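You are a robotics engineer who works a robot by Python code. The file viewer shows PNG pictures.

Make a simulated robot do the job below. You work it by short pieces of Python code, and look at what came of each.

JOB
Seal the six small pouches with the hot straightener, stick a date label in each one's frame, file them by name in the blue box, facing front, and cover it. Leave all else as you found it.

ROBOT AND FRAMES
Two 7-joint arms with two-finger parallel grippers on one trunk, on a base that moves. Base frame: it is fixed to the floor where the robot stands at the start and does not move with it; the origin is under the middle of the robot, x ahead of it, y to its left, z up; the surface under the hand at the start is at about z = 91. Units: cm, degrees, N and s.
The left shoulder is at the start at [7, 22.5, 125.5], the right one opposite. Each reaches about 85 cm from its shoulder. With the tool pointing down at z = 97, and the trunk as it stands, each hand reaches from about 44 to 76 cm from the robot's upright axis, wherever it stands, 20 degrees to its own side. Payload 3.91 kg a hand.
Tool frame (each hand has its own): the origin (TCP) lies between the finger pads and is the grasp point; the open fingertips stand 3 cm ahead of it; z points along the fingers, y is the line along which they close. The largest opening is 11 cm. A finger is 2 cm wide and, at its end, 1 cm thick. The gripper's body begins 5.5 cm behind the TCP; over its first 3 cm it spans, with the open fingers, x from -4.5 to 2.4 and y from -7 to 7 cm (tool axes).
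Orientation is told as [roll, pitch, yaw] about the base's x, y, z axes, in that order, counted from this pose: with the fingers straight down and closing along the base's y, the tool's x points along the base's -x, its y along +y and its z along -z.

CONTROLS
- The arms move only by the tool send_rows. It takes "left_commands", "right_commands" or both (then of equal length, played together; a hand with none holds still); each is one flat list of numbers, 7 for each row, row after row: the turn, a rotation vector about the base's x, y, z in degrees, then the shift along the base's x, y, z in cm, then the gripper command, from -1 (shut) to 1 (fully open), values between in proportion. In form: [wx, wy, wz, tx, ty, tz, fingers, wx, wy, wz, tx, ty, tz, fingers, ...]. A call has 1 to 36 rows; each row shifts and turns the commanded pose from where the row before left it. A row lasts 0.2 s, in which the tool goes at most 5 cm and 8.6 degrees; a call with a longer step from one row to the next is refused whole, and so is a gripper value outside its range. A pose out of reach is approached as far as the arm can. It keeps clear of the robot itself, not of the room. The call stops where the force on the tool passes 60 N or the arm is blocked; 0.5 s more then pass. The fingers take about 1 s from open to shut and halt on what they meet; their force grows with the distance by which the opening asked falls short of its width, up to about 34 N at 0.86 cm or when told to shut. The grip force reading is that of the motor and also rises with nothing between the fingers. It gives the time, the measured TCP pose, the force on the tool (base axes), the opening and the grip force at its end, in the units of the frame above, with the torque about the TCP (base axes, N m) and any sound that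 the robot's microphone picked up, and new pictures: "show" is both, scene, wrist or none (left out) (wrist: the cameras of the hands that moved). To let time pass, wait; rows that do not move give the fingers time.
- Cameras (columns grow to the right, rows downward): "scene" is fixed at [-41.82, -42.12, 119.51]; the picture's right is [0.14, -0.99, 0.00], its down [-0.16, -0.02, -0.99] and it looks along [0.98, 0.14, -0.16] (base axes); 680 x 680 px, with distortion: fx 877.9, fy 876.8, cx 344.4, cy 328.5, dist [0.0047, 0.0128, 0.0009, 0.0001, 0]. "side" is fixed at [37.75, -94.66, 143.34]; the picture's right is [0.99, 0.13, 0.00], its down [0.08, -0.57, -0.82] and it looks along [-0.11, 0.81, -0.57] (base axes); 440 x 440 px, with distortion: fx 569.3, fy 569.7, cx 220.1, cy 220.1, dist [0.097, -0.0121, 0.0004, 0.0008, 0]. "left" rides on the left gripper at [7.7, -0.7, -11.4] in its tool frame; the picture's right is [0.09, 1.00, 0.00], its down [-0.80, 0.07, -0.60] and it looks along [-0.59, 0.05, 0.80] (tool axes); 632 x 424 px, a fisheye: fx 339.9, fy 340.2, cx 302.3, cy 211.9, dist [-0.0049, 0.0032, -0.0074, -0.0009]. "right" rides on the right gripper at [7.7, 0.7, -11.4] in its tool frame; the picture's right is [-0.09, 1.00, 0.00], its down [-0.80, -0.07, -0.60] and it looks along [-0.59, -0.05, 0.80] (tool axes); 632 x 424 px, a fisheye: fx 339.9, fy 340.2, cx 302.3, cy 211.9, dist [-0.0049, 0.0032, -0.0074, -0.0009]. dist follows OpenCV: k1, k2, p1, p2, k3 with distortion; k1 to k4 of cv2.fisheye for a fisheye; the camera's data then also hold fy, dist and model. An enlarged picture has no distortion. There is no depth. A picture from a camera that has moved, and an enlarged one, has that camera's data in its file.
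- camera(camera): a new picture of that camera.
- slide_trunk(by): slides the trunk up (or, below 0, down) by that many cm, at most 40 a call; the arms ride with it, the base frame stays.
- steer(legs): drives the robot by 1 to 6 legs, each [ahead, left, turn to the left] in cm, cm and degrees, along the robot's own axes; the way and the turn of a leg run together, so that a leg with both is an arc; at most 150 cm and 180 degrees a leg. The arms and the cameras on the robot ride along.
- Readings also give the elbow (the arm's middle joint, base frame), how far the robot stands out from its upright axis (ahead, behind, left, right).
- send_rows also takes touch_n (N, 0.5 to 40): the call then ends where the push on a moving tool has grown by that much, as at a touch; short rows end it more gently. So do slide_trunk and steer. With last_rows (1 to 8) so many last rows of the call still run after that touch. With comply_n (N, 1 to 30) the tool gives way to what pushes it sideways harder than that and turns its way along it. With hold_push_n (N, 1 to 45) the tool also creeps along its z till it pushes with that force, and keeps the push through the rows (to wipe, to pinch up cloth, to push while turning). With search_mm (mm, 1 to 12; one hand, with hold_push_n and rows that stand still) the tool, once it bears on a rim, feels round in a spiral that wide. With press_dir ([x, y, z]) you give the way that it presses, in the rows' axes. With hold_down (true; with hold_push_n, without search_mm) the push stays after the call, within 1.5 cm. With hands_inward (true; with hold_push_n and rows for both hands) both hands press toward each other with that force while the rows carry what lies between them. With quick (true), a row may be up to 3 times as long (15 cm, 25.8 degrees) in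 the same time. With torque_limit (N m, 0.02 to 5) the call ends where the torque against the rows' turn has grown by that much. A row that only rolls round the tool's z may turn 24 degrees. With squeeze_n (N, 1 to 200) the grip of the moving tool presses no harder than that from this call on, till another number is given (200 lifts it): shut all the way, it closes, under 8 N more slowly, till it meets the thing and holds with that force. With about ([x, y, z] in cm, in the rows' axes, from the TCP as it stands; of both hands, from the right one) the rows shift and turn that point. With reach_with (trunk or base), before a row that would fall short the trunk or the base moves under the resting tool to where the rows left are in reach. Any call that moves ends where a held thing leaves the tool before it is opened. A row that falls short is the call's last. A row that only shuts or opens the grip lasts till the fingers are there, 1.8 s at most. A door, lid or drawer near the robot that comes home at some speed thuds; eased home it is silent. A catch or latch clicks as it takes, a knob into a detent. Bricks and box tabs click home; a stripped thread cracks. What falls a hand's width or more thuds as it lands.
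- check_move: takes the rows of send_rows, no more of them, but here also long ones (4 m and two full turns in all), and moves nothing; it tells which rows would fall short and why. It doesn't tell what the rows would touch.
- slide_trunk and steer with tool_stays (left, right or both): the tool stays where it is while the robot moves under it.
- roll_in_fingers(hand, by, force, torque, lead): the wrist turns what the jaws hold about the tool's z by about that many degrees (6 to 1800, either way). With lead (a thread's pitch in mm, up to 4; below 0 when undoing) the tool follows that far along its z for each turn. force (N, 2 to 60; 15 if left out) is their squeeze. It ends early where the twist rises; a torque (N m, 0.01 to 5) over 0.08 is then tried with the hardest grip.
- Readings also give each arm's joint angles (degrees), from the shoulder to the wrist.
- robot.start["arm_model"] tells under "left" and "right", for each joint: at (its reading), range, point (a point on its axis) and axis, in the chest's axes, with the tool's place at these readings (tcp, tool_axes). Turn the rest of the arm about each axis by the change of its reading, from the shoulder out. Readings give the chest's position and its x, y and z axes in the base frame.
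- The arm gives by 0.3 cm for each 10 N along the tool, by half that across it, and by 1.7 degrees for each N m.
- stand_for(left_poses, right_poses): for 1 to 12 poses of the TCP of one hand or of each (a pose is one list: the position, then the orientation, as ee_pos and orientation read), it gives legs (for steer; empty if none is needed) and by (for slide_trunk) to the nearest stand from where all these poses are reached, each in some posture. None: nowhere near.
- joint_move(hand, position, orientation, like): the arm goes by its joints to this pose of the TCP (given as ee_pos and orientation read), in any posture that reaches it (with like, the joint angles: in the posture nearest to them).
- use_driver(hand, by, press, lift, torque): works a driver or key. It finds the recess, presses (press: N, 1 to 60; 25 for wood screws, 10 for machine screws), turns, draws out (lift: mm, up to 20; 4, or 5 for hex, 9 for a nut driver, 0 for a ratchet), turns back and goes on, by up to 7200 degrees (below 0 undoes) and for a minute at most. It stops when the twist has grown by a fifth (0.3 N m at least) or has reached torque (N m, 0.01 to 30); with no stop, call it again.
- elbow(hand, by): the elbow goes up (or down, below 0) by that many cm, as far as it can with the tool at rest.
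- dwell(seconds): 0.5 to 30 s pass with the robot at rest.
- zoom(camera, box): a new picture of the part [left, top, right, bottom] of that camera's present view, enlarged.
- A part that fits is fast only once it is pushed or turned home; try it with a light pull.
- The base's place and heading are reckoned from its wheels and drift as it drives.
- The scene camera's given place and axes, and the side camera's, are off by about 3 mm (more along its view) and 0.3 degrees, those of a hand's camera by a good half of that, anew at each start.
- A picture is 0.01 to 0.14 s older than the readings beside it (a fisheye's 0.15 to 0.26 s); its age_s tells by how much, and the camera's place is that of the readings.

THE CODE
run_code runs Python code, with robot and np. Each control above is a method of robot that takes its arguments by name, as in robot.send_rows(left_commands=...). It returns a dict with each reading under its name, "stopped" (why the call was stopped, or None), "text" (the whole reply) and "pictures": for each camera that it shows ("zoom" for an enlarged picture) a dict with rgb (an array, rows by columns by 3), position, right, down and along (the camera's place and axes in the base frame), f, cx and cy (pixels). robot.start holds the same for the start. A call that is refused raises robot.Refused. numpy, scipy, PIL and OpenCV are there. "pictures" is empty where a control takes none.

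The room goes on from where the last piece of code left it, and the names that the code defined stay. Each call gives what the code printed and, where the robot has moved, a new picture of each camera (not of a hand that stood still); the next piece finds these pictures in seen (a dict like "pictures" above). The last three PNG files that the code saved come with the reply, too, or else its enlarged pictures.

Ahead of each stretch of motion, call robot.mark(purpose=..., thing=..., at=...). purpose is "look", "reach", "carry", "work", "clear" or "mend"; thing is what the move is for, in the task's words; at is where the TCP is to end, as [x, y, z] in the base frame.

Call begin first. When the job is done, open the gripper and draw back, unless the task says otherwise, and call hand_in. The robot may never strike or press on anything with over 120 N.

Request:
begin()

```text
The code runs in /workdir/runs/start0.
time: 0.0
left_ee_pos: [37.45, -2.47, 109.61]
left_orientation: [0.1, 0.1, 0.1]
left_ft_force: [0.2, -0.1, 0.4]
left_moment: [-0.02, -0.01, 0.02]
left_grip_width: 11.01
left_gripper_force: 0.0
left_joint angles: [121.1, 11.1, -100.4, 108.7, -75.9, 27.4, -171.7]
left_elbow: [32.69, 26.19, 140.68]
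right_ee_pos: [35.22, -37.19, 115.69]
right_orientation: [0.1, 0.0, 0.0]
right_ft_force: [0.1, 0.2, 0.2]
right_moment: [0.0, 0.02, 0.04]
right_grip_width: 10.98
right_gripper_force: 0.1
right_joint angles: [5.3, 122.8, 10.8, 122.8, -84.0, 35.8, 126.4]
right_elbow: [7.52, -47.43, 142.27]
trunk travel left (down, up): [-75.0, 19.0]
robot x, y, heading: [0.21, 0.04, 0.0]
stands out: [42.0, 26.5, 32.2, 55.9]
chest position: [0.44, -0.21, 125.48]
chest axes: [[1.0, 0.0, -0.0032], [0.0, 1.0, 0.0017], [0.0032, -0.0017, 1.0]]
at 0 s; pictures: scene, right, left, side
```

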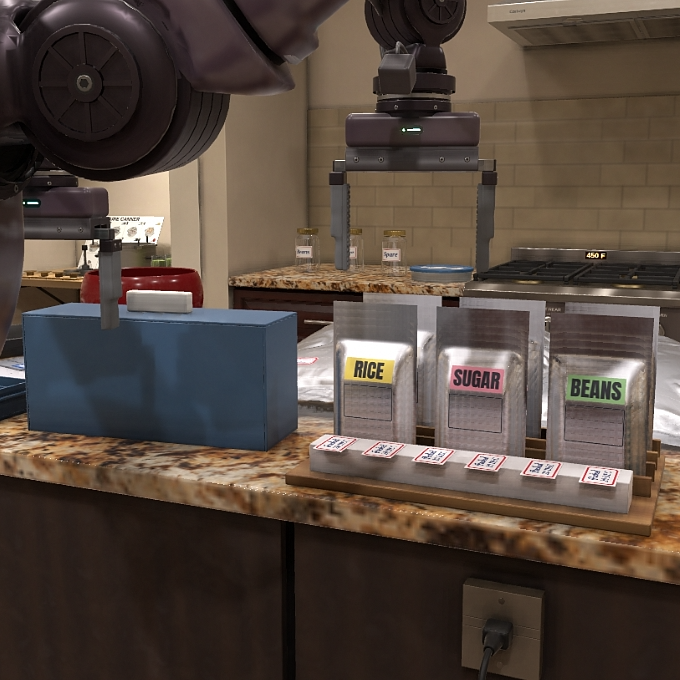

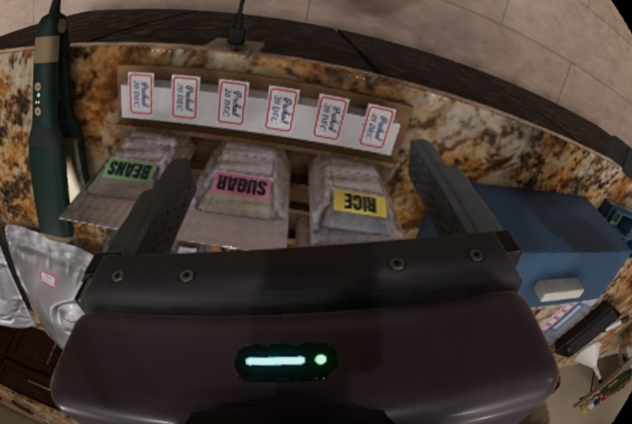

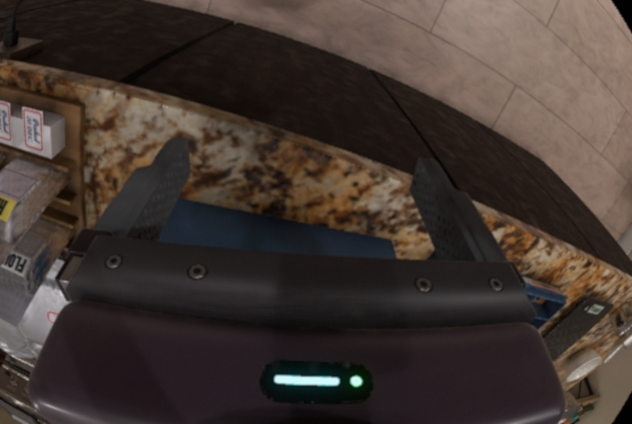

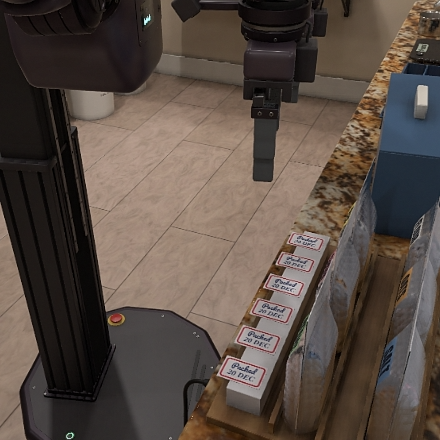

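```python
import numpy as np, cv2, json
from PIL import Image
print(robot.start.keys())
for k,v in robot.start['pictures'].items():
    print(k,{a:b for a,b in v.items() if a!='rgb'})
print(robot.start['arm_model'])
def save(p,name,scale=1):
    im=Image.fromarray(p['rgb'] if isinstance(p,dict) else p)
    if scale!=1: im=im.resize((int(im.width*scale),int(im.height*scale)),Image.LANCZOS)
    im.save(name)
z1=robot.zoom(camera='scene',box=[280,250,680,650])['pictures']['zoom']
z2=robot.zoom(camera='right',box=[0,0,240,330])['pictures']['zoom']
z3=robot.zoom(camera='scene',box=[0,180,340,520])['pictures']['zoom']
for z in (z1,z2,z3): print(z['rgb'].shape,{a:b for a,b in z.items() if a!='rgb'})
```

```text
dict_keys(['stopped', 'text', 'time', 'left_ee_pos', 'left_orientation', 'left_ft_force', 'left_moment', 'left_grip_width', 'left_gripper_force', 'left_joint angles', 'left_elbow', 'right_ee_pos', 'right_orientation', 'right_ft_force', 'right_moment', 'right_grip_width', 'right_gripper_force', 'right_joint angles', 'right_elbow', 'trunk travel left (down, up)', 'robot x, y, heading', 'stands out', 'chest position', 'chest axes', 'pictures', 'arm_model'])
scene {'position': array([-41.82, -42.12, 119.51]), 'right': array([ 0.1373, -0.9905,  0.    ]), 'down': array([-0.1577, -0.0219, -0.9872]), 'along': array([ 0.9779,  0.1356, -0.1592]), 'f': 877.9, 'cx': 344.4, 'cy': 328.5, 'fy': 876.8, 'dist': array([0.0047, 0.0128, 0.0009, 0.0001, 0.    ]), 'model': 'radial', 'age_s': 0.021}
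right {'position': array([ 27.56, -36.55, 127.2 ]), 'right': array([ 8.770e-02,  9.961e-01, -6.000e-04]), 'down': array([ 0.8007, -0.0702,  0.5948]), 'along': array([ 0.5926, -0.0526, -0.8039]), 'f': 339.9, 'cx': 302.3, 'cy': 211.9, 'fy': 340.2, 'dist': array([-0.0049,  0.0032, -0.0074, -0.0009]), 'model': 'fisheye', 'age_s': 0.234}
left {'position': array([ 29.86,  -2.94, 121.02]), 'right': array([-0.0869,  0.9962,  0.0014]), 'down': array([0.8015, 0.0691, 0.5939]), 'along': array([ 0.5916,  0.0527, -0.8045]), 'f': 339.9, 'cx': 302.3, 'cy': 211.9, 'fy': 340.2, 'dist': array([-0.0049,  0.0032, -0.0074, -0.0009]), 'model': 'fisheye', 'age_s': 0.225}
side {'position': array([ 37.75, -94.66, 143.34]), 'right': array([0.9913, 0.1318, 0.    ]), 'down': array([ 0.0755, -0.5675, -0.8199]), 'along': array([-0.1081,  0.8127, -0.5725]), 'f': 569.3, 'cx': 220.1, 'cy': 220.1, 'fy': 569.7, 'dist': array([ 0.097 , -0.0121,  0.0004,  0.0008,  0.    ]), 'model': 'radial', 'age_s': 0.049}
{'left': {'at': [121.12, 11.1, -100.35, 108.7, -75.9, 27.41, -171.75], 'range': [[-66.0, 170.0], [-23.0, 147.0], [-147.0, 147.0], [2.0, 144.0], [-84.0, 84.0], [-115.0, 115.0], [-172.0, 172.0]], 'point': [[6.6, 15.72, 0.01], [6.6, 22.72, 0.0], [14.15, 24.46, 4.59], [32.27, 26.59, 15.18], [33.25, -1.49, 10.01], [36.7, -2.01, 3.37], [36.73, -2.02, -2.13]], 'axis': [[0.0, -1.0, 0.0017], [-0.5195, 0.0015, 0.8545], [-0.8385, -0.1934, -0.5094], [0.4815, 0.1749, -0.8588], [-0.876, 0.1263, -0.4654], [0.1436, 0.9896, -0.0017], [-0.0054, 0.0025, 1.0]], 'slides': [False, False, False, False, False, False, False], 'tcp': [36.8, -2.05, -15.63], 'tool_axes': [[-1.0, 0.0, -0.0054], [0.0, 1.0, -0.0025], [0.0054, -0.0025, -1.0]]}, 'right': {'at': [5.33, 122.75, 10.77, 122.81, -83.98, 35.83, 126.4], 'range': [[-66.0, 170.0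], [-23.0, 147.0], [-147.0, 147.0], [2.0, 144.0], [-84.0, 84.0], [-115.0, 115.0], [-172.0, 172.0]], 'point': [[6.6, -15.28, 0.07], [6.6, -22.28, 0.08], [6.13, -29.84, 4.94], [6.97, -47.28, 16.78], [31.79, -33.18, 15.62], [34.43, -36.73, 9.57], [34.46, -36.74, 4.07]], 'axis': [[0.0, -1.0, 0.0017], [-0.9954, -0.0002, -0.096], [-0.052, -0.8401, 0.5399], [-0.2654, 0.5328, 0.8035], [0.478, -0.6511, 0.5896], [0.8048, 0.5935, 0.0028], [0.0054, -0.0026, -1.0]], 'slides': [False, False, False, False, False, False, False], 'tcp': [34.53, -36.78, -9.43], 'tool_axes': [[-1.0, -0.0001, -0.0054], [-0.0001, 1.0, -0.0026], [0.0054, -0.0026, -1.0]]}}
(680, 680, 3) {'position': array([-41.82, -42.12, 119.51]), 'right': array([ 0.1373, -0.9905,  0.    ]), 'down': array([-0.1577, -0.0219, -0.9872]), 'along': array([ 0.9779,  0.1356, -0.1592]), 'f': 1492.8, 'cx': 109.7, 'cy': 133.7, 'age_s': 0.021}
(632, 632, 3) {'position': array([ 27.56, -36.55, 127.2 ]), 'right': array([ 8.770e-02,  9.961e-01, -6.000e-04]), 'down': array([ 0.8007, -0.0702,  0.5948]), 'along': array([ 0.5926, -0.0526, -0.8039]), 'f': 380.6, 'cx': 660.7, 'cy': 433.1, 'age_s': 0.234}
(680, 680, 3) {'position': array([-41.82, -42.12, 119.51]), 'right': array([ 0.1373, -0.9905,  0.    ]), 'down': array([-0.1577, -0.0219, -0.9872]), 'along': array([ 0.9779,  0.1356, -0.1592]), 'f': 1754.1, 'cx': 688.1, 'cy': 297.2, 'age_s': 0.021}
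at 0 s; pictures: 002_zoom.png, 003_zoom.png, 004_zoom.png
```

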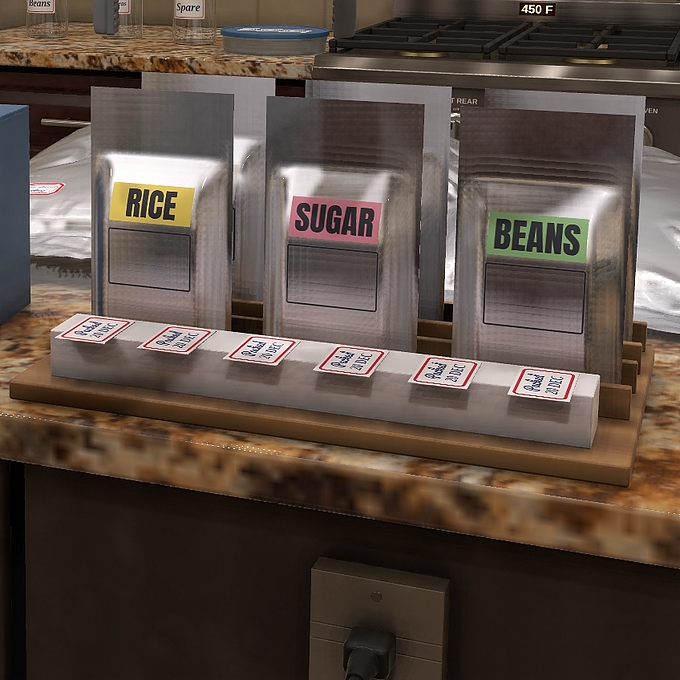

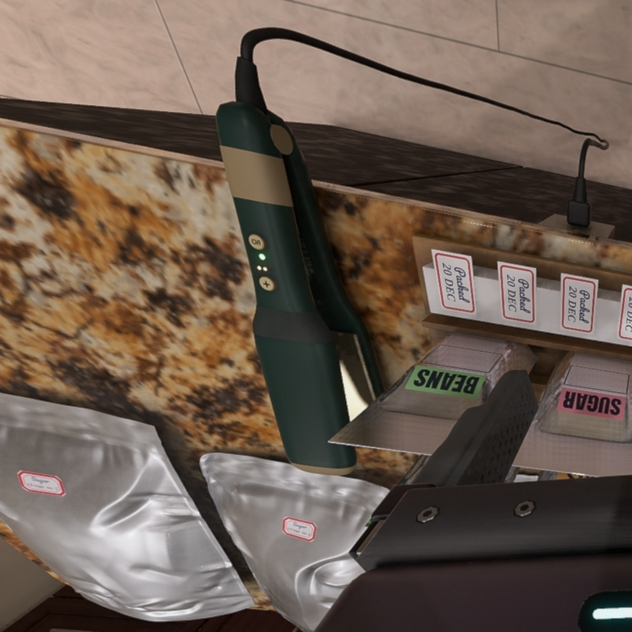

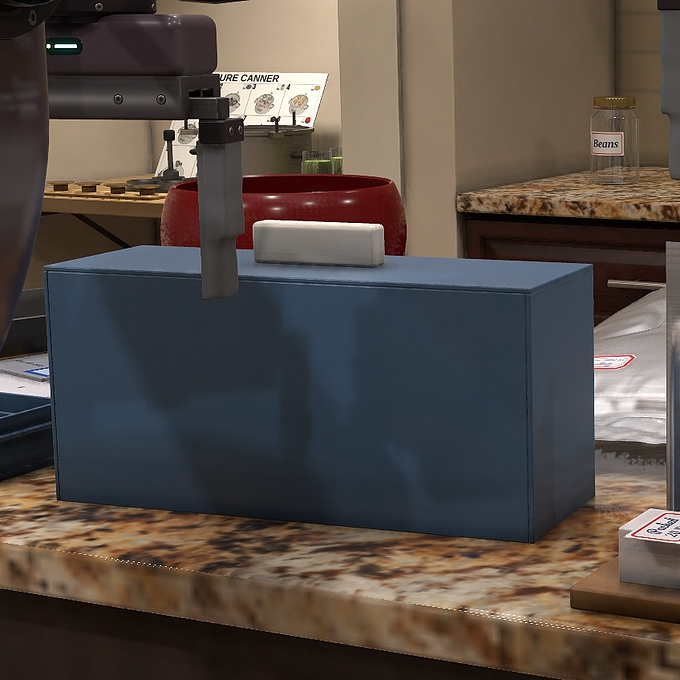

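```python
z1=robot.zoom(camera='left',box=[440,200,632,424])['pictures']['zoom']
z2=robot.zoom(camera='right',box=[440,140,632,424])['pictures']['zoom']
z3=robot.zoom(camera='side',box=[200,160,440,440])['pictures']['zoom']
```

```text
at 0 s; pictures: 005_zoom.png, 006_zoom.png, 007_zoom.png
```

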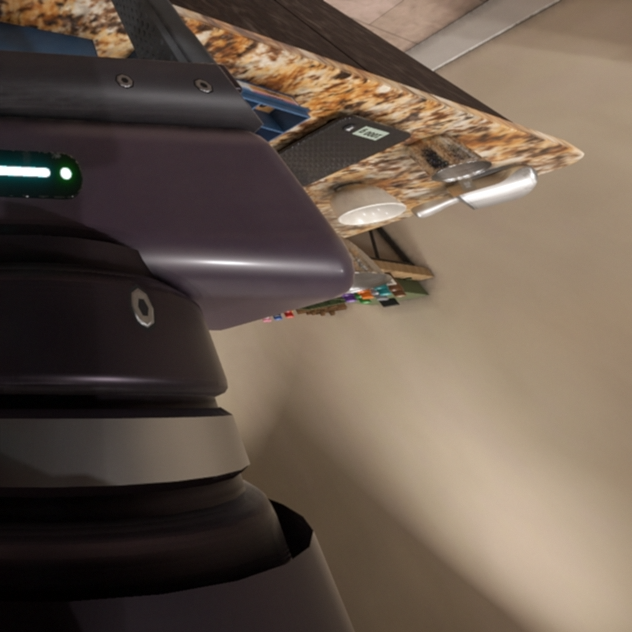

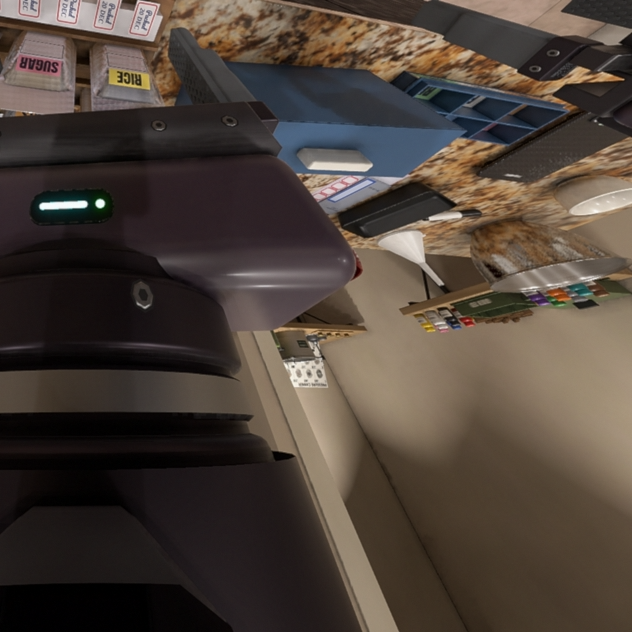

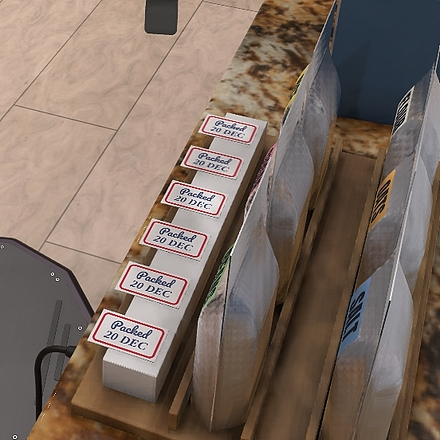

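```python
z1=robot.zoom(camera='scene',box=[0,320,113,433])['pictures']['zoom']
z2=robot.zoom(camera='side',box=[320,0,440,240])['pictures']['zoom']
z3=robot.zoom(camera='left',box=[0,60,160,380])['pictures']['zoom']
```

```text
at 0 s; pictures: 008_zoom.png, 009_zoom.png, 010_zoom.png
```

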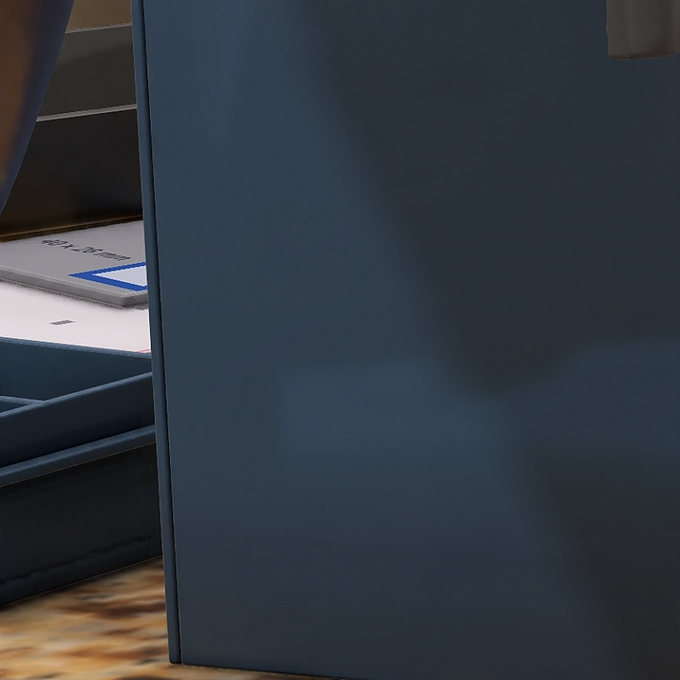

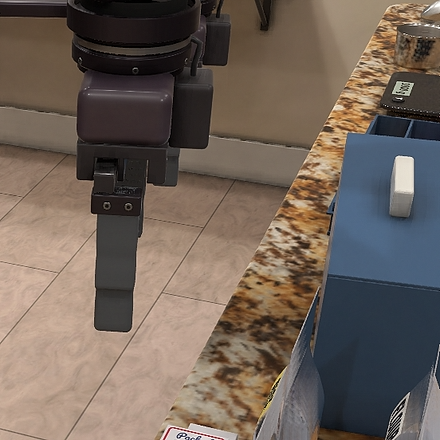

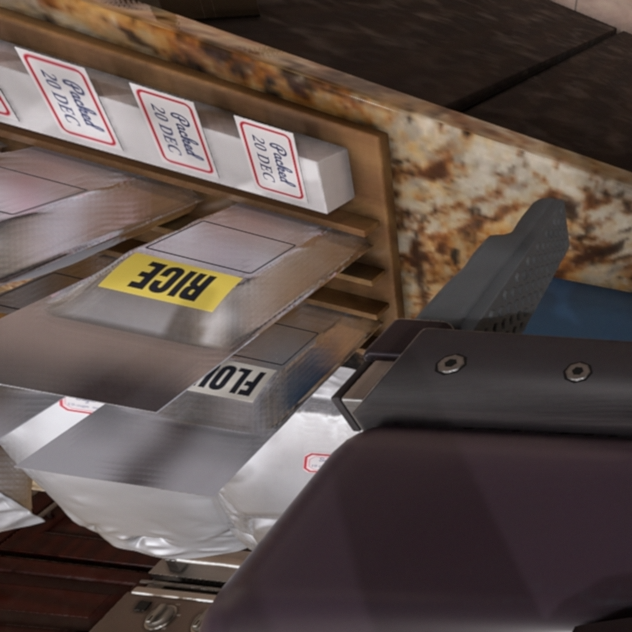

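```python
from scipy.spatial.transform import Rotation as Rot
def ray(p,u,v):
    f=p['f']; fy=p.get('fy',f); K=np.array([[f,0,p['cx']],[0,fy,p['cy']],[0,0,1.]])
    m=p.get('model')
    if m=='fisheye':
        x=(u-p['cx'])/f; y=(v-p['cy'])/fy; td=np.hypot(x,y); k=p['dist']; t=td
        for _ in range(30):
            t=t-(t*(1+k[0]*t**2+k[1]*t**4+k[2]*t**6+k[3]*t**8)-td)/(1+3*k[0]*t**2+5*k[1]*t**4+7*k[2]*t**6+9*k[3]*t**8)
        s=np.sin(t)/max(td,1e-9); d=np.array([x*s,y*s,np.cos(t)])
    elif m=='radial':
        q=cv2.undistortPoints(np.array([[[u,v]]],float),K,np.array(p['dist']))[0,0]; d=np.array([q[0],q[1],1])
    else: d=np.array([(u-p['cx'])/f,(v-p['cy'])/fy,1])
    w=d[0]*np.array(p['right'])+d[1]*np.array(p['down'])+d[2]*np.array(p['along'])
    return np.array(p['position'],float),w/np.linalg.norm(w)
def proj(p,P):
    P=np.asarray(P,float); sh=P.shape[:-1]; Q=P.reshape(-1,3)-p['position']
    c=np.stack([Q@p['right'],Q@p['down'],Q@p['along']],1)
    f=p['f']; fy=p.get('fy',f); m=p.get('model')
    if m=='fisheye':
        r=np.hypot(c[:,0],c[:,1]); t=np.arctan2(r,c[:,2]); k=p['dist']
        td=t*(1+k[0]*t**2+k[1]*t**4+k[2]*t**6+k[3]*t**8); td=np.where(t>1.5,9,td); x=c[:,0]/np.maximum(r,1e-9)*td; y=c[:,1]/np.maximum(r,1e-9)*td
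    else:
        zz=np.where(c[:,2]>1e-3,c[:,2],1e-3)
        x=c[:,0]/zz; y=c[:,1]/zz
        if m=='radial':
            k1,k2,p1,p2,k3=p['dist']; r2=np.minimum(x*x+y*y,2); g=1+k1*r2+k2*r2**2+k3*r2**3
            x,y=x*g+2*p1*x*y+p2*(r2+2*x*x), y*g+p1*(r2+2*y*y)+2*p2*x*y
    return np.stack([x*f+p['cx'],y*fy+p['cy']],1).reshape(*sh,2)
def onz(p,u,v,z):
    o,d=ray(p,u,v); return o+d*(z-o[2])/d[2]
def onplane(p,u,v,P0,n):
    o,d=ray(p,u,v); return o+d*np.dot(np.array(P0)-o,n)/np.dot(d,n)
def tri(*obs):
    A=np.zeros((3,3)); b=np.zeros(3); R=[ray(*o) for o in obs]
    for o,d in R:
        M=np.eye(3)-np.outer(d,d); A+=M; b+=M@o
    X=np.linalg.solve(A,b)
    return X,[round(float(np.linalg.norm(np.cross(X-o,d))),2) for o,d in R]
def ortho(p,P0,eu,ev,ur,vr,ppc=20,grid=1,name=None):
    # picture of plane P0+u*eu+v*ev ; columns=u increasing, rows=v decreasing
    us=np.arange(ur[0],ur[1],1/ppc); vs=np.arange(vr[1],vr[0],-1/ppc)
    U,V=np.meshgrid(us,vs); P=np.array(P0,float)+U[...,None]*np.array(eu,float)+V[...,None]*np.array(ev,float)
    q=proj(p,P).astype(np.float32)
    im=cv2.remap(p['rgb'],q[...,0],q[...,1],cv2.INTER_CUBIC).copy()
    if grid:
        ov=im.copy()
        for u in np.arange(np.ceil(ur[0]/grid)*grid,ur[1],grid):
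            c=int(round((u-ur[0])*ppc)); cv2.line(ov,(c,0),(c,im.shape[0]),(0,255,255),1)
        for v in np.arange(np.ceil(vr[0]/grid)*grid,vr[1],grid):
            r=int(round((vr[1]-v)*ppc)); cv2.line(ov,(0,r),(im.shape[1],r),(0,255,255),1)
        im=cv2.addWeighted(im,0.75,ov,0.25,0)
        for u in np.arange(np.ceil(ur[0]/grid)*grid,ur[1],grid):
            c=int(round((u-ur[0])*ppc)); cv2.putText(im,'%g'%round(u,2),(c+2,12),0,0.4,(0,255,0),1)
        for v in np.arange(np.ceil(vr[0]/grid)*grid,vr[1],grid):
            r=int(round((vr[1]-v)*ppc)); cv2.putText(im,'%g'%round(v,2),(2,r-2),0,0.4,(0,255,0),1)
    if name: Image.fromarray(im).save(name)
    return im
S0=robot.start['pictures']
np.set_printoptions(precision=2,suppress=True)
# top view: columns = -y , rows up = +x
ortho(S0['right'],[0,0,91],[0,-1,0],[1,0,0],(-40,90),(15,85),ppc=10,grid=5,name='a.png')
ortho(S0['left'],[0,0,91],[0,-1,0],[1,0,0],(-70,60),(15,85),ppc=10,grid=5,name='b.png')
sc=S0['scene'];sd=S0['side']
for nm,uv in dict(rackFL=(286,484),rackFR=(651,536),rackBR=(664,462),covFL=(28,430),covFR=(266,451),covBR=(298,428)).items(): print(nm,onz(sc,*uv,91))
```

```text
rackFL [ 38.45 -25.26  91.  ]
rackFR [ 30.03 -57.74  91.  ]
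rackBR [ 50.75 -63.13  91.  ]
covFL [53.16  8.98 91.  ]
covFR [ 48.75 -20.91  91.  ]
covBR [ 58.34 -22.62  91.  ]
at 0 s; pictures: a.png, b.png
```

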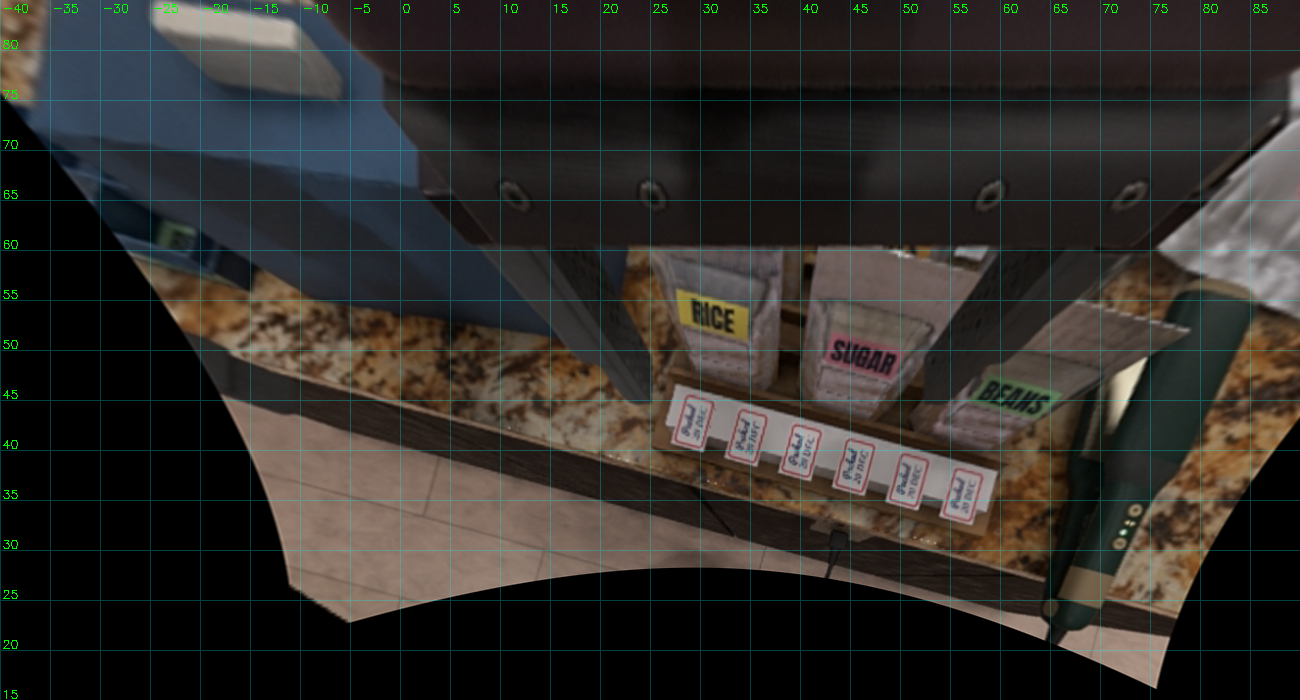

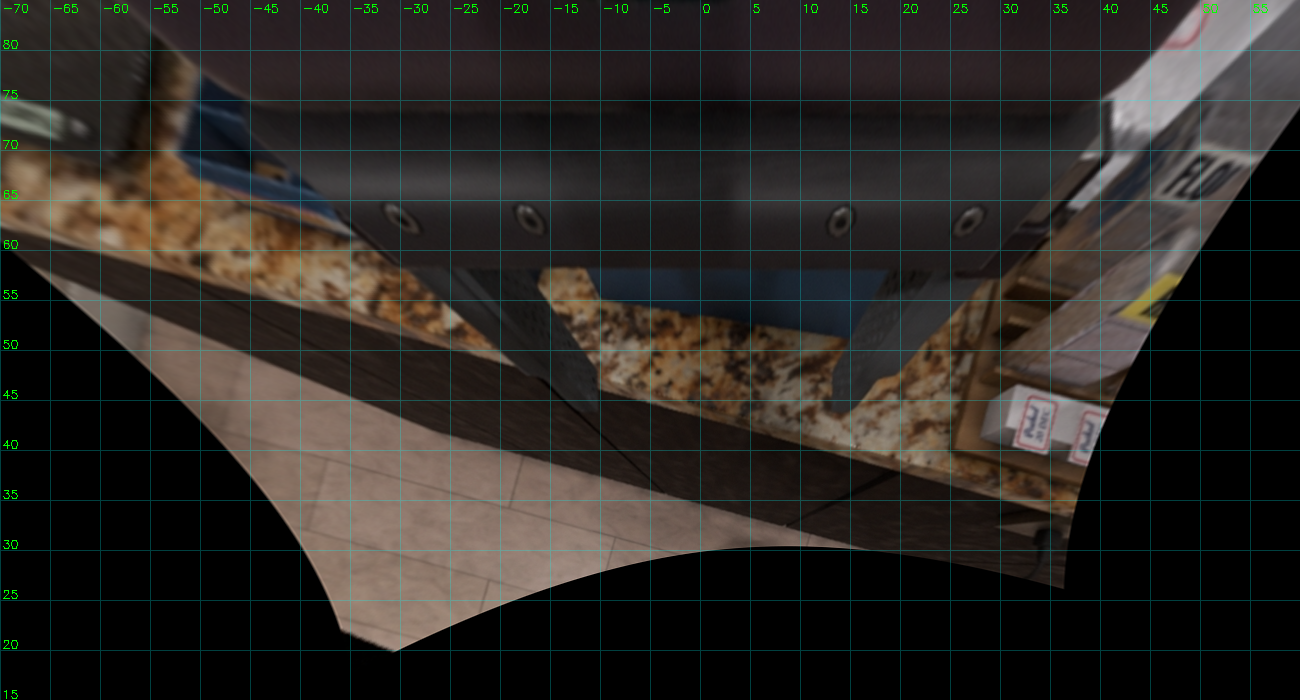

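```python
z1=robot.zoom(camera='right',box=[15,120,125,250])['pictures']['zoom']
z2=robot.zoom(camera='right',box=[10,10,120,140])['pictures']['zoom']
z3=robot.zoom(camera='right',box=[580,185,632,255])['pictures']['zoom']
```

```text
at 0 s; pictures: 011_zoom.png, 012_zoom.png, 013_zoom.png
```

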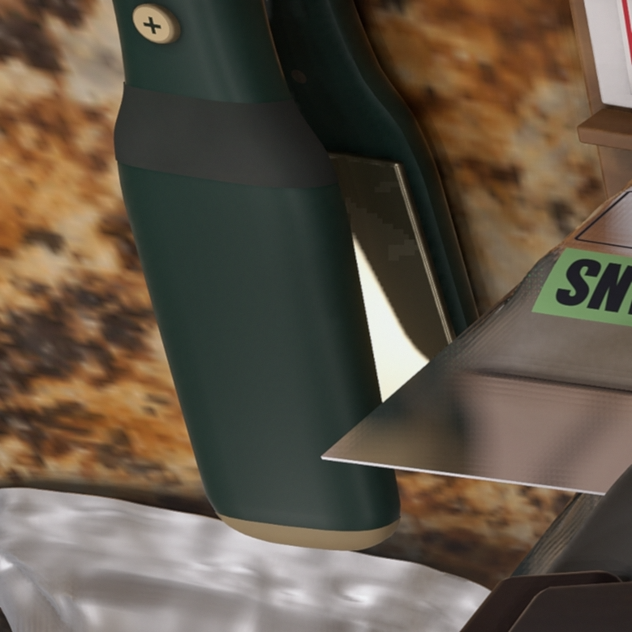

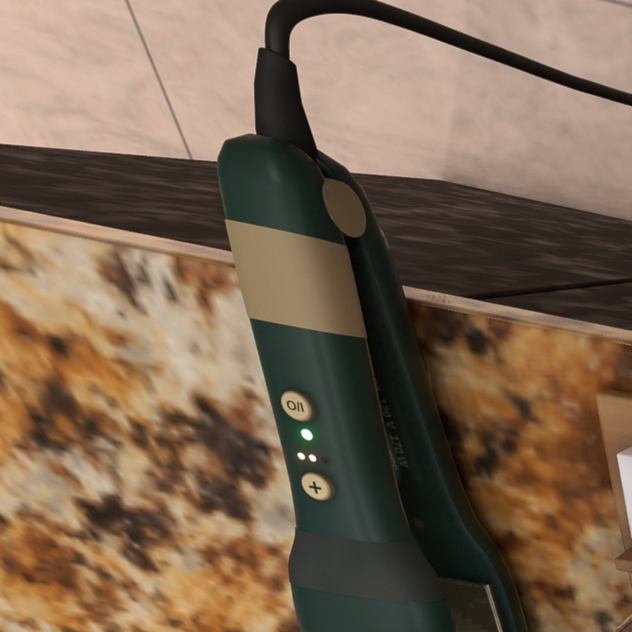

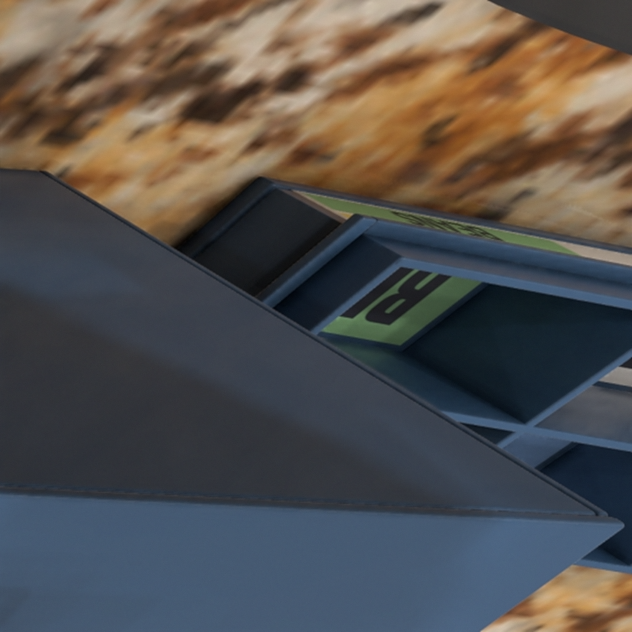

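```python
def Z(cam,box): return robot.zoom(camera=cam,box=box)['pictures']['zoom']
zs1=Z('scene',[300,290,490,480]); zs2=Z('scene',[480,295,680,495]); zr=Z('right',[100,50,420,270])
```

```text
at 0 s; pictures: 014_zoom.png, 015_zoom.png, 016_zoom.png
```

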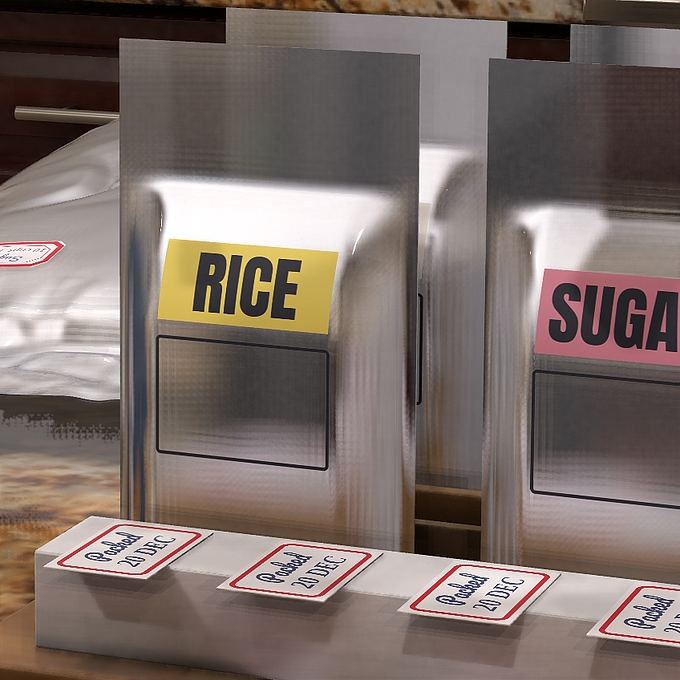

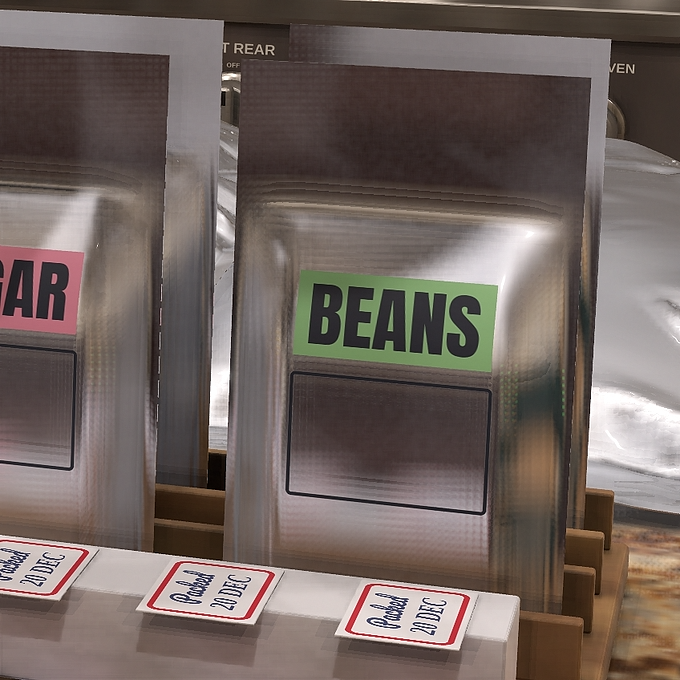

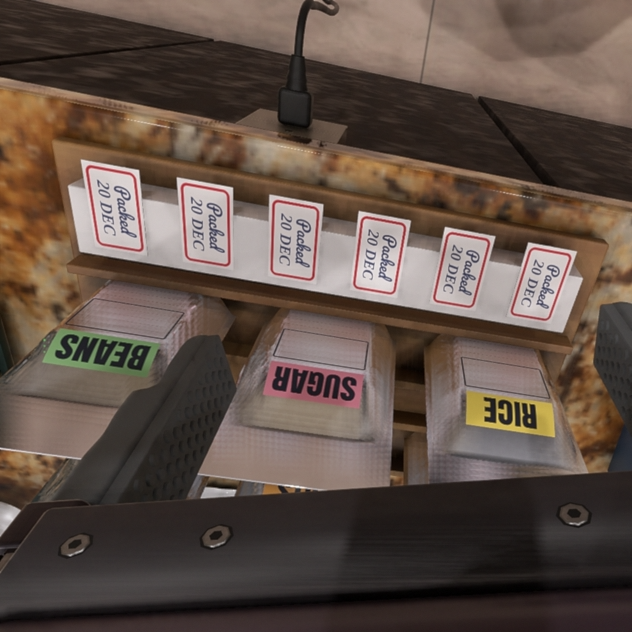

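```python
zsd=Z('side',[200,160,440,440]); zl=Z('left',[0,60,160,380]); zr2=Z('right',[15,120,125,250]); zr0=Z('right',[0,0,240,330])
F={}
F['L1 FL']=tri((zs1,44,566),(zr,577,250),(zsd,205,113),(zl,234,115*0+115)) if False else tri((zs1,44,566),(zr,577,250),(zsd,205,113))
F['L1 FR']=tri((zs1,146,579),(zr,527,242),(zsd,197,134))
F['L1 BR']=tri((zs1,214,533),(zr,507,316),(zsd,251,143))
F['L6 FR']=tri((zs2,460,650),(zr,80,160),(zsd,88,342))
F['L6 FL']=tri((zs2,334,635),(zr,139,168),(zsd,103,310))
F['L6 BR']=tri((zs2,478,592),(zr,95,248),(zsd,155,362))
F['L6 BL']=tri((zs2,363,579),(zr,147,255),(zsd,168,328))
F['beans TR']=tri((zs2,591,78),(zr2,321,459),(zsd,232,257))
F['rice TL']=tri((zs1,119,39),(zl,157,411))
F['rice frame TL']=tri((zs1,157,336),(zr,549,399),(zl,250,277))
F['rice frame BL']=tri((zs1,157,451),(zr,538,365),(zl,295,245))
F['rice frame BR']=tri((zs1,327,470),(zr,461,357),(zl,205,221))
F['rice frame TR']=tri((zs1,329,352),(zr,466,387),(zl,146,247))
F['sugar frame TL']=tri((zs1,534,371),(zr,365,369))
F['beans frame TL']=tri((zs2,291,372),(zr,166,340))
F['beans frame BL']=tri((zs2,286,494),(zr,185,311))
F['beans frame BR']=tri((zs2,486,515),(zr,104,299))
F['flour TL']=tri((zs1,226,8),(zl,222,497))
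for k,v in F.items(): print(k,v)
d=F['L1 FR'][0]-F['L6 FR'][0]; print(np.degrees(np.arctan2(d[0],d[1])),np.linalg.norm(d)/5)
```

```text
L1 FL (array([ 39.17, -27.77,  94.8 ]), [0.3, 0.28, 0.35])
L1 FR (array([ 38.54, -30.7 ,  94.67]), [0.23, 0.25, 0.25])
L1 BR (array([ 43.13, -31.85,  94.81]), [0.37, 0.21, 0.43])
L6 FR (array([ 32.05, -54.9 ,  94.73]), [0.31, 0.13, 0.3])
L6 FL (array([ 32.72, -51.93,  94.71]), [0.27, 0.1, 0.27])
L6 BR (array([ 36.65, -56.07,  94.82]), [0.35, 0.15, 0.33])
L6 BL (array([ 37.31, -53.18,  94.86]), [0.38, 0.14, 0.36])
beans TR (array([ 40.54, -59.02, 107.96]), [0.29, 0.07, 0.26])
rice TL (array([ 48.79, -28.43, 107.81]), [0.15, 0.15])
rice frame TL (array([ 46.65, -30.  ,  99.42]), [0.25, 0.1, 0.19])
rice frame BL (array([ 46.39, -30.01,  95.93]), [0.18, 0.14, 0.12])
rice frame BR (array([ 45.18, -35.04,  95.92]), [0.16, 0.13, 0.09])
rice frame TR (array([ 45.16, -35.04,  99.43]), [0.17, 0.17, 0.14])
sugar frame TL (array([ 43.69, -40.81,  99.28]), [0.05, 0.05])
beans frame TL (array([ 40.85, -51.72,  99.28]), [0.03, 0.03])
beans frame BL (array([ 40.66, -51.71,  95.84]), [0.05, 0.05])
beans frame BR (array([ 39.6 , -56.73,  95.64]), [0.19, 0.19])
flour TL (array([ 57.44, -30.56, 107.7 ]), [0.1, 0.1])
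15.007145373615014 5.011361982151167
at 0 s; pictures: 018_zoom.png, 019_zoom.png, 020_zoom.png
```

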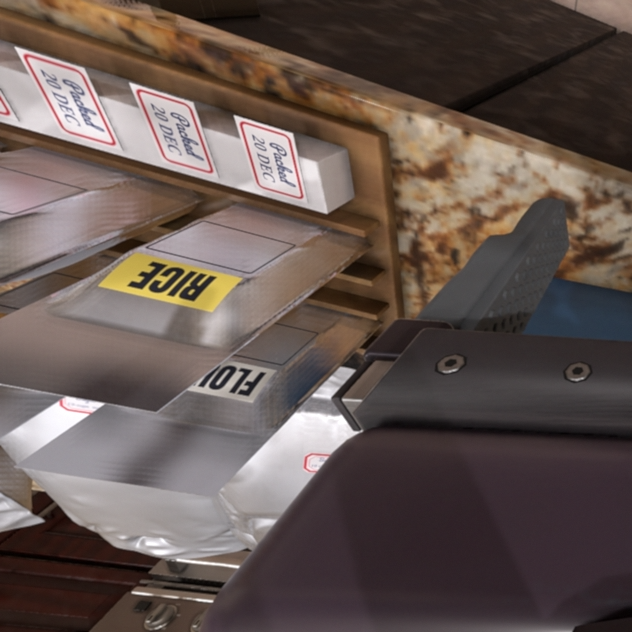

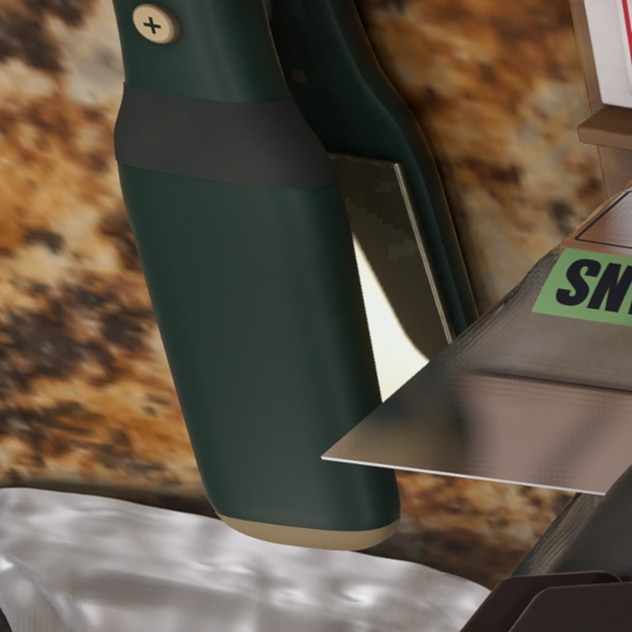

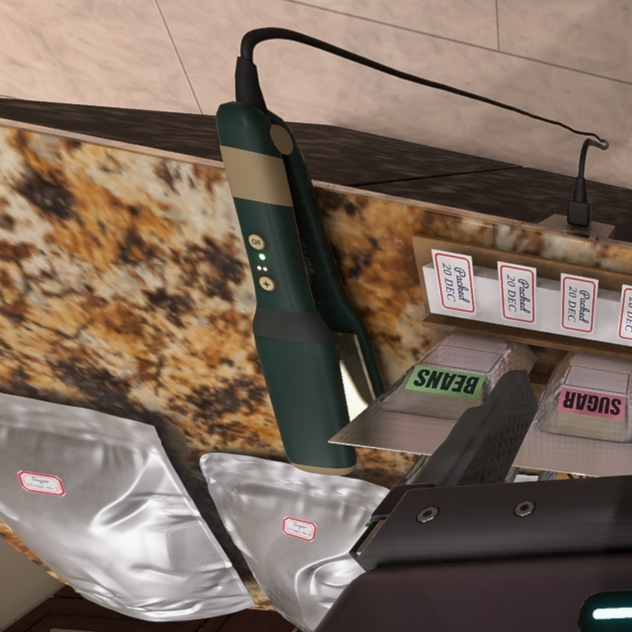

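```python
ang=np.radians(-15.0); ea=np.array([np.cos(ang),np.sin(ang),0]); eb=np.array([-np.sin(ang),np.cos(ang),0]); ez=np.array([0,0,1.])
C=np.stack([ea,eb,ez],1)
def toC(p): return np.asarray(p,float)@C
def frC(p): return np.asarray(p,float)@C.T
for k,v in F.items(): print(k,toC(v[0]))
zc=Z('scene',[0,180,340,520]); zs3=Z('side',[320,0,440,240]); zrb=Z('right',[520,170,632,330]); zlb=Z('left',[500,260,600,370])
ortho(S0['right'],[0,0,92.8],-eb,ea,(40,75),(34,74),ppc=22,grid=2,name='a.png')
save(zrb,'b.png'); save(zlb,'c.png')
```

```text
L1 FL [ 45.02 -16.69  94.8 ]
L1 FR [ 45.17 -19.68  94.67]
L1 BR [ 49.91 -19.6   94.81]
L6 FR [ 45.16 -44.74  94.73]
L6 FL [ 45.04 -41.69  94.71]
L6 BR [ 49.91 -44.67  94.82]
L6 BL [ 49.8  -41.71  94.86]
beans TR [ 54.43 -46.52 107.96]
rice TL [ 54.48 -14.83 107.81]
rice frame TL [ 52.83 -16.9   99.42]
rice frame BL [ 52.57 -16.98  95.93]
rice frame BR [ 52.71 -22.15  95.92]
rice frame TR [ 52.69 -22.15  99.43]
sugar frame TL [ 52.77 -28.11  99.28]
beans frame TL [ 52.84 -39.38  99.28]
beans frame BL [ 52.66 -39.43  95.84]
beans frame BR [ 52.94 -44.54  95.64]
flour TL [ 63.39 -14.65 107.7 ]
at 0 s; pictures: a.png, b.png, c.png
```

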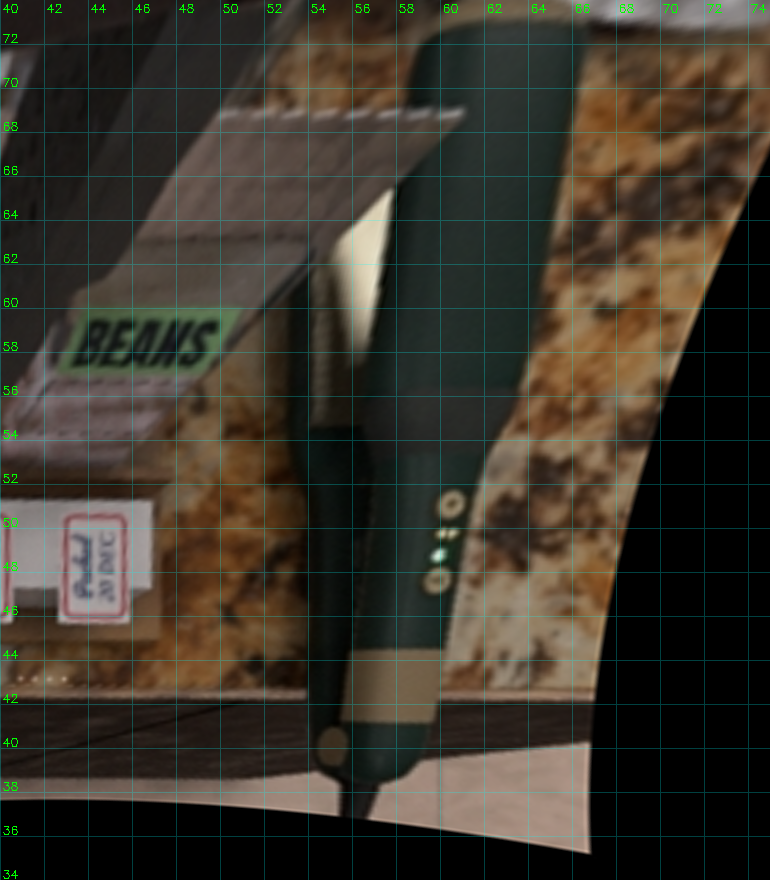

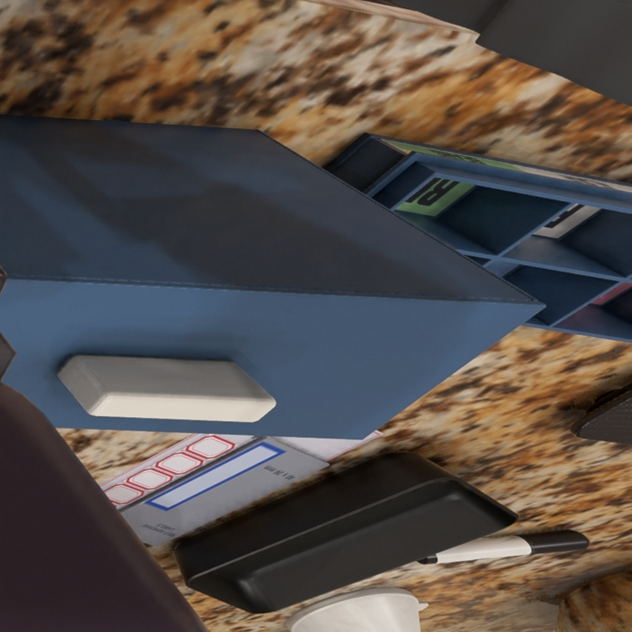

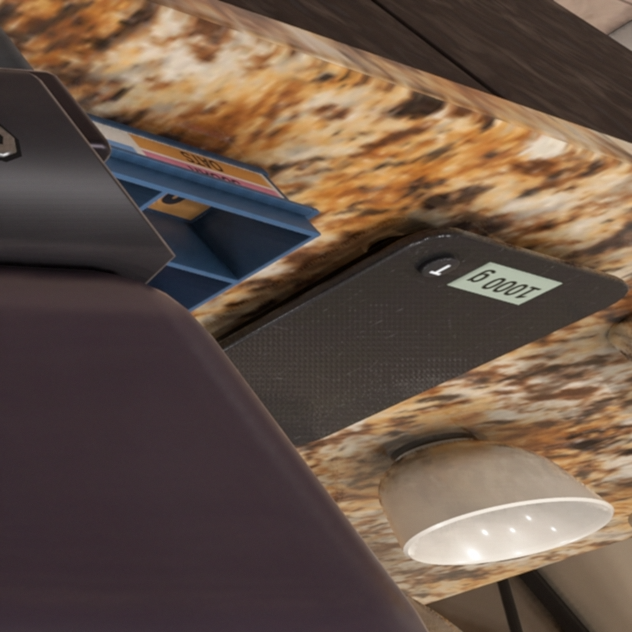

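```python
from scipy.optimize import least_squares
print('cover',[toC(onz(zc,*uv,91)) for uv in [(57,500),(532,544),(595,497)]])
print('cover top',toC(tri((zc,44,267),(zrb,544,307))[0]),toC(tri((zc,593,265),(zs3,440,285))[0]), toC(tri((zc,530,291),(zs3,323,276))[0]))
for nm,(p,uv,z) in dict(boxFRb=(zrb,(368,134),91),boxFRt=(zrb,(415,154),96),boxFLt=(zlb,(319,233),96),boxFLb=(zlb,(215,115),91)).items(): print(nm,toC(onz(p,*uv,z)))
print('box FL top',toC(tri((zlb,319,233),(zs3,377,115))[0]),tri((zlb,319,233),(zs3,377,115))[1])
AM=robot.start['arm_model']
R0=np.diag([-1.,1,-1])
def oriR(o): return Rot.from_euler('xyz',o,degrees=True).as_matrix()@R0
def Rori(R): return Rot.from_matrix(R@R0.T).as_euler('xyz',degrees=True)
def rod(a,t):
    K=np.array([[0,-a[2],a[1]],[a[2],0,-a[0]],[-a[1],a[0],0]]); return np.eye(3)+np.sin(t)*K+(1-np.cos(t))*K@K
_M={h:dict(at=np.array(AM[h]['at']),pt=np.array(AM[h]['point']),ax=np.array([np.array(a)/np.linalg.norm(a) for a in AM[h]['axis']]),tcp=np.array(AM[h]['tcp']),R=np.array(AM[h]['tool_axes']).T,rg=np.array(AM[h]['range'])) for h in AM}
def fk(h,q,full=False):
    m=_M[h]; R=np.eye(3); t=np.zeros(3); P=[];Ax=[]
    for i in range(7):
        P.append(R@m['pt'][i]+t); Ax.append(R@m['ax'][i])
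        Ri=rod(m['ax'][i],np.radians(q[i]-m['at'][i])); ti=m['pt'][i]-Ri@m['pt'][i]
        t=R@ti+t; R=R@Ri
    p=R@m['tcp']+t; Rt=R@m['R']
    return (p,Rt,np.array(P),np.array(Ax)) if full else (p,Rt)
def ik(h,p,R,q0,it=80,margin=3):
    m=_M[h]; q=np.array(q0,float); lo=m['rg'][:,0]+margin; hi=m['rg'][:,1]-margin; q=np.clip(q,lo,hi)
    for k in range(it):
        pc,Rc,P,Ax=fk(h,q,True)
        e=np.r_[p-pc,20*Rot.from_matrix(R@Rc.T).as_rotvec()]
        if np.linalg.norm(e)<0.03: break
        J=np.r_[np.cross(Ax,pc-P).T,20*Ax.T]
        act=np.ones(7,bool)
        for _ in range(3):
            Jm=J*act; dq=np.degrees(Jm.T@np.linalg.solve(Jm@Jm.T+2*np.eye(6),e))
            bad=((q<=lo)&(dq<0))|((q>=hi)&(dq>0))
            if not bad.any(): break
            act&=~bad
        s=np.abs(dq).max(); dq*=min(1,15/s); q=np.clip(q+dq,lo,hi)
    return q,np.linalg.norm(e)
def TR(z,y):
    z=np.array(z,float); z/=np.linalg.norm(z); y=np.array(y,float); y-=z*(y@z); y/=np.linalg.norm(y); return np.stack([np.cross(y,z),y,z],1)
def TX(z,x):
    z=np.array(z,float); z/=np.linalg.norm(z); x=np.array(x,float); x-=z*(x@z); x/=np.linalg.norm(x); return np.stack([x,np.cross(z,x),z],1)
for h in AM:
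    p,R,P,Ax=fk(h,np.zeros(7),True); print(h,p,'\n',R,'\n',P,'\n',Ax)
```

```text
cover [array([49.  , 22.38, 91.  ]), array([52.2 , -7.77, 91.  ]), array([62.04, -6.81, 91.  ])]
cover top [ 51.54  24.59 104.4 ] [ 62.15  -6.56 105.35] [ 53.78  -6.95 104.84]
boxFRb [50.15 29.34 91.  ]
boxFRt [48.84 24.93 96.  ]
boxFLt [49.59 58.21 96.  ]
boxFLb [48.03 54.73 91.  ]
box FL top [50.51 60.69 94.79] [0.04, 0.04]
left [  6.87  22.59 -85.01] 
 [[-1. -0.  0.]
 [-0.  1. -0.]
 [-0. -0. -1.]] 
 [[  6.6   15.72   0.01]
 [  6.6   22.72  -0.  ]
 [  6.63  22.7   -9.01]
 [  8.7   22.67 -30.  ]
 [  6.79  22.62 -58.51]
 [  6.81  22.62 -66.01]
 [  6.83  22.61 -71.51]] 
 [[ 0. -1.  0.]
 [ 1.  0.  0.]
 [-0.  0.  1.]
 [-0. -1.  0.]
 [ 1. -0.  0.]
 [-0. -1.  0.]
 [-0.  0.  1.]]
right [  6.86 -22.43 -84.91] 
 [[-1. -0.  0.]
 [-0.  1. -0.]
 [-0. -0. -1.]] 
 [[  6.6  -15.28   0.07]
 [  6.6  -22.28   0.08]
 [  6.63 -22.3   -8.92]
 [  8.69 -22.33 -29.91]
 [  6.78 -22.37 -58.42]
 [  6.8  -22.39 -65.91]
 [  6.82 -22.4  -71.41]] 
 [[ 0. -1.  0.]
 [-1. -0. -0.]
 [ 0. -0. -1.]
 [-0. -1.  0.]
 [-1.  0. -0.]
 [ 0. -1.  0.]
 [ 0. -0. -1.]]
at 0 s; pictures: none, as the robot has not moved
```

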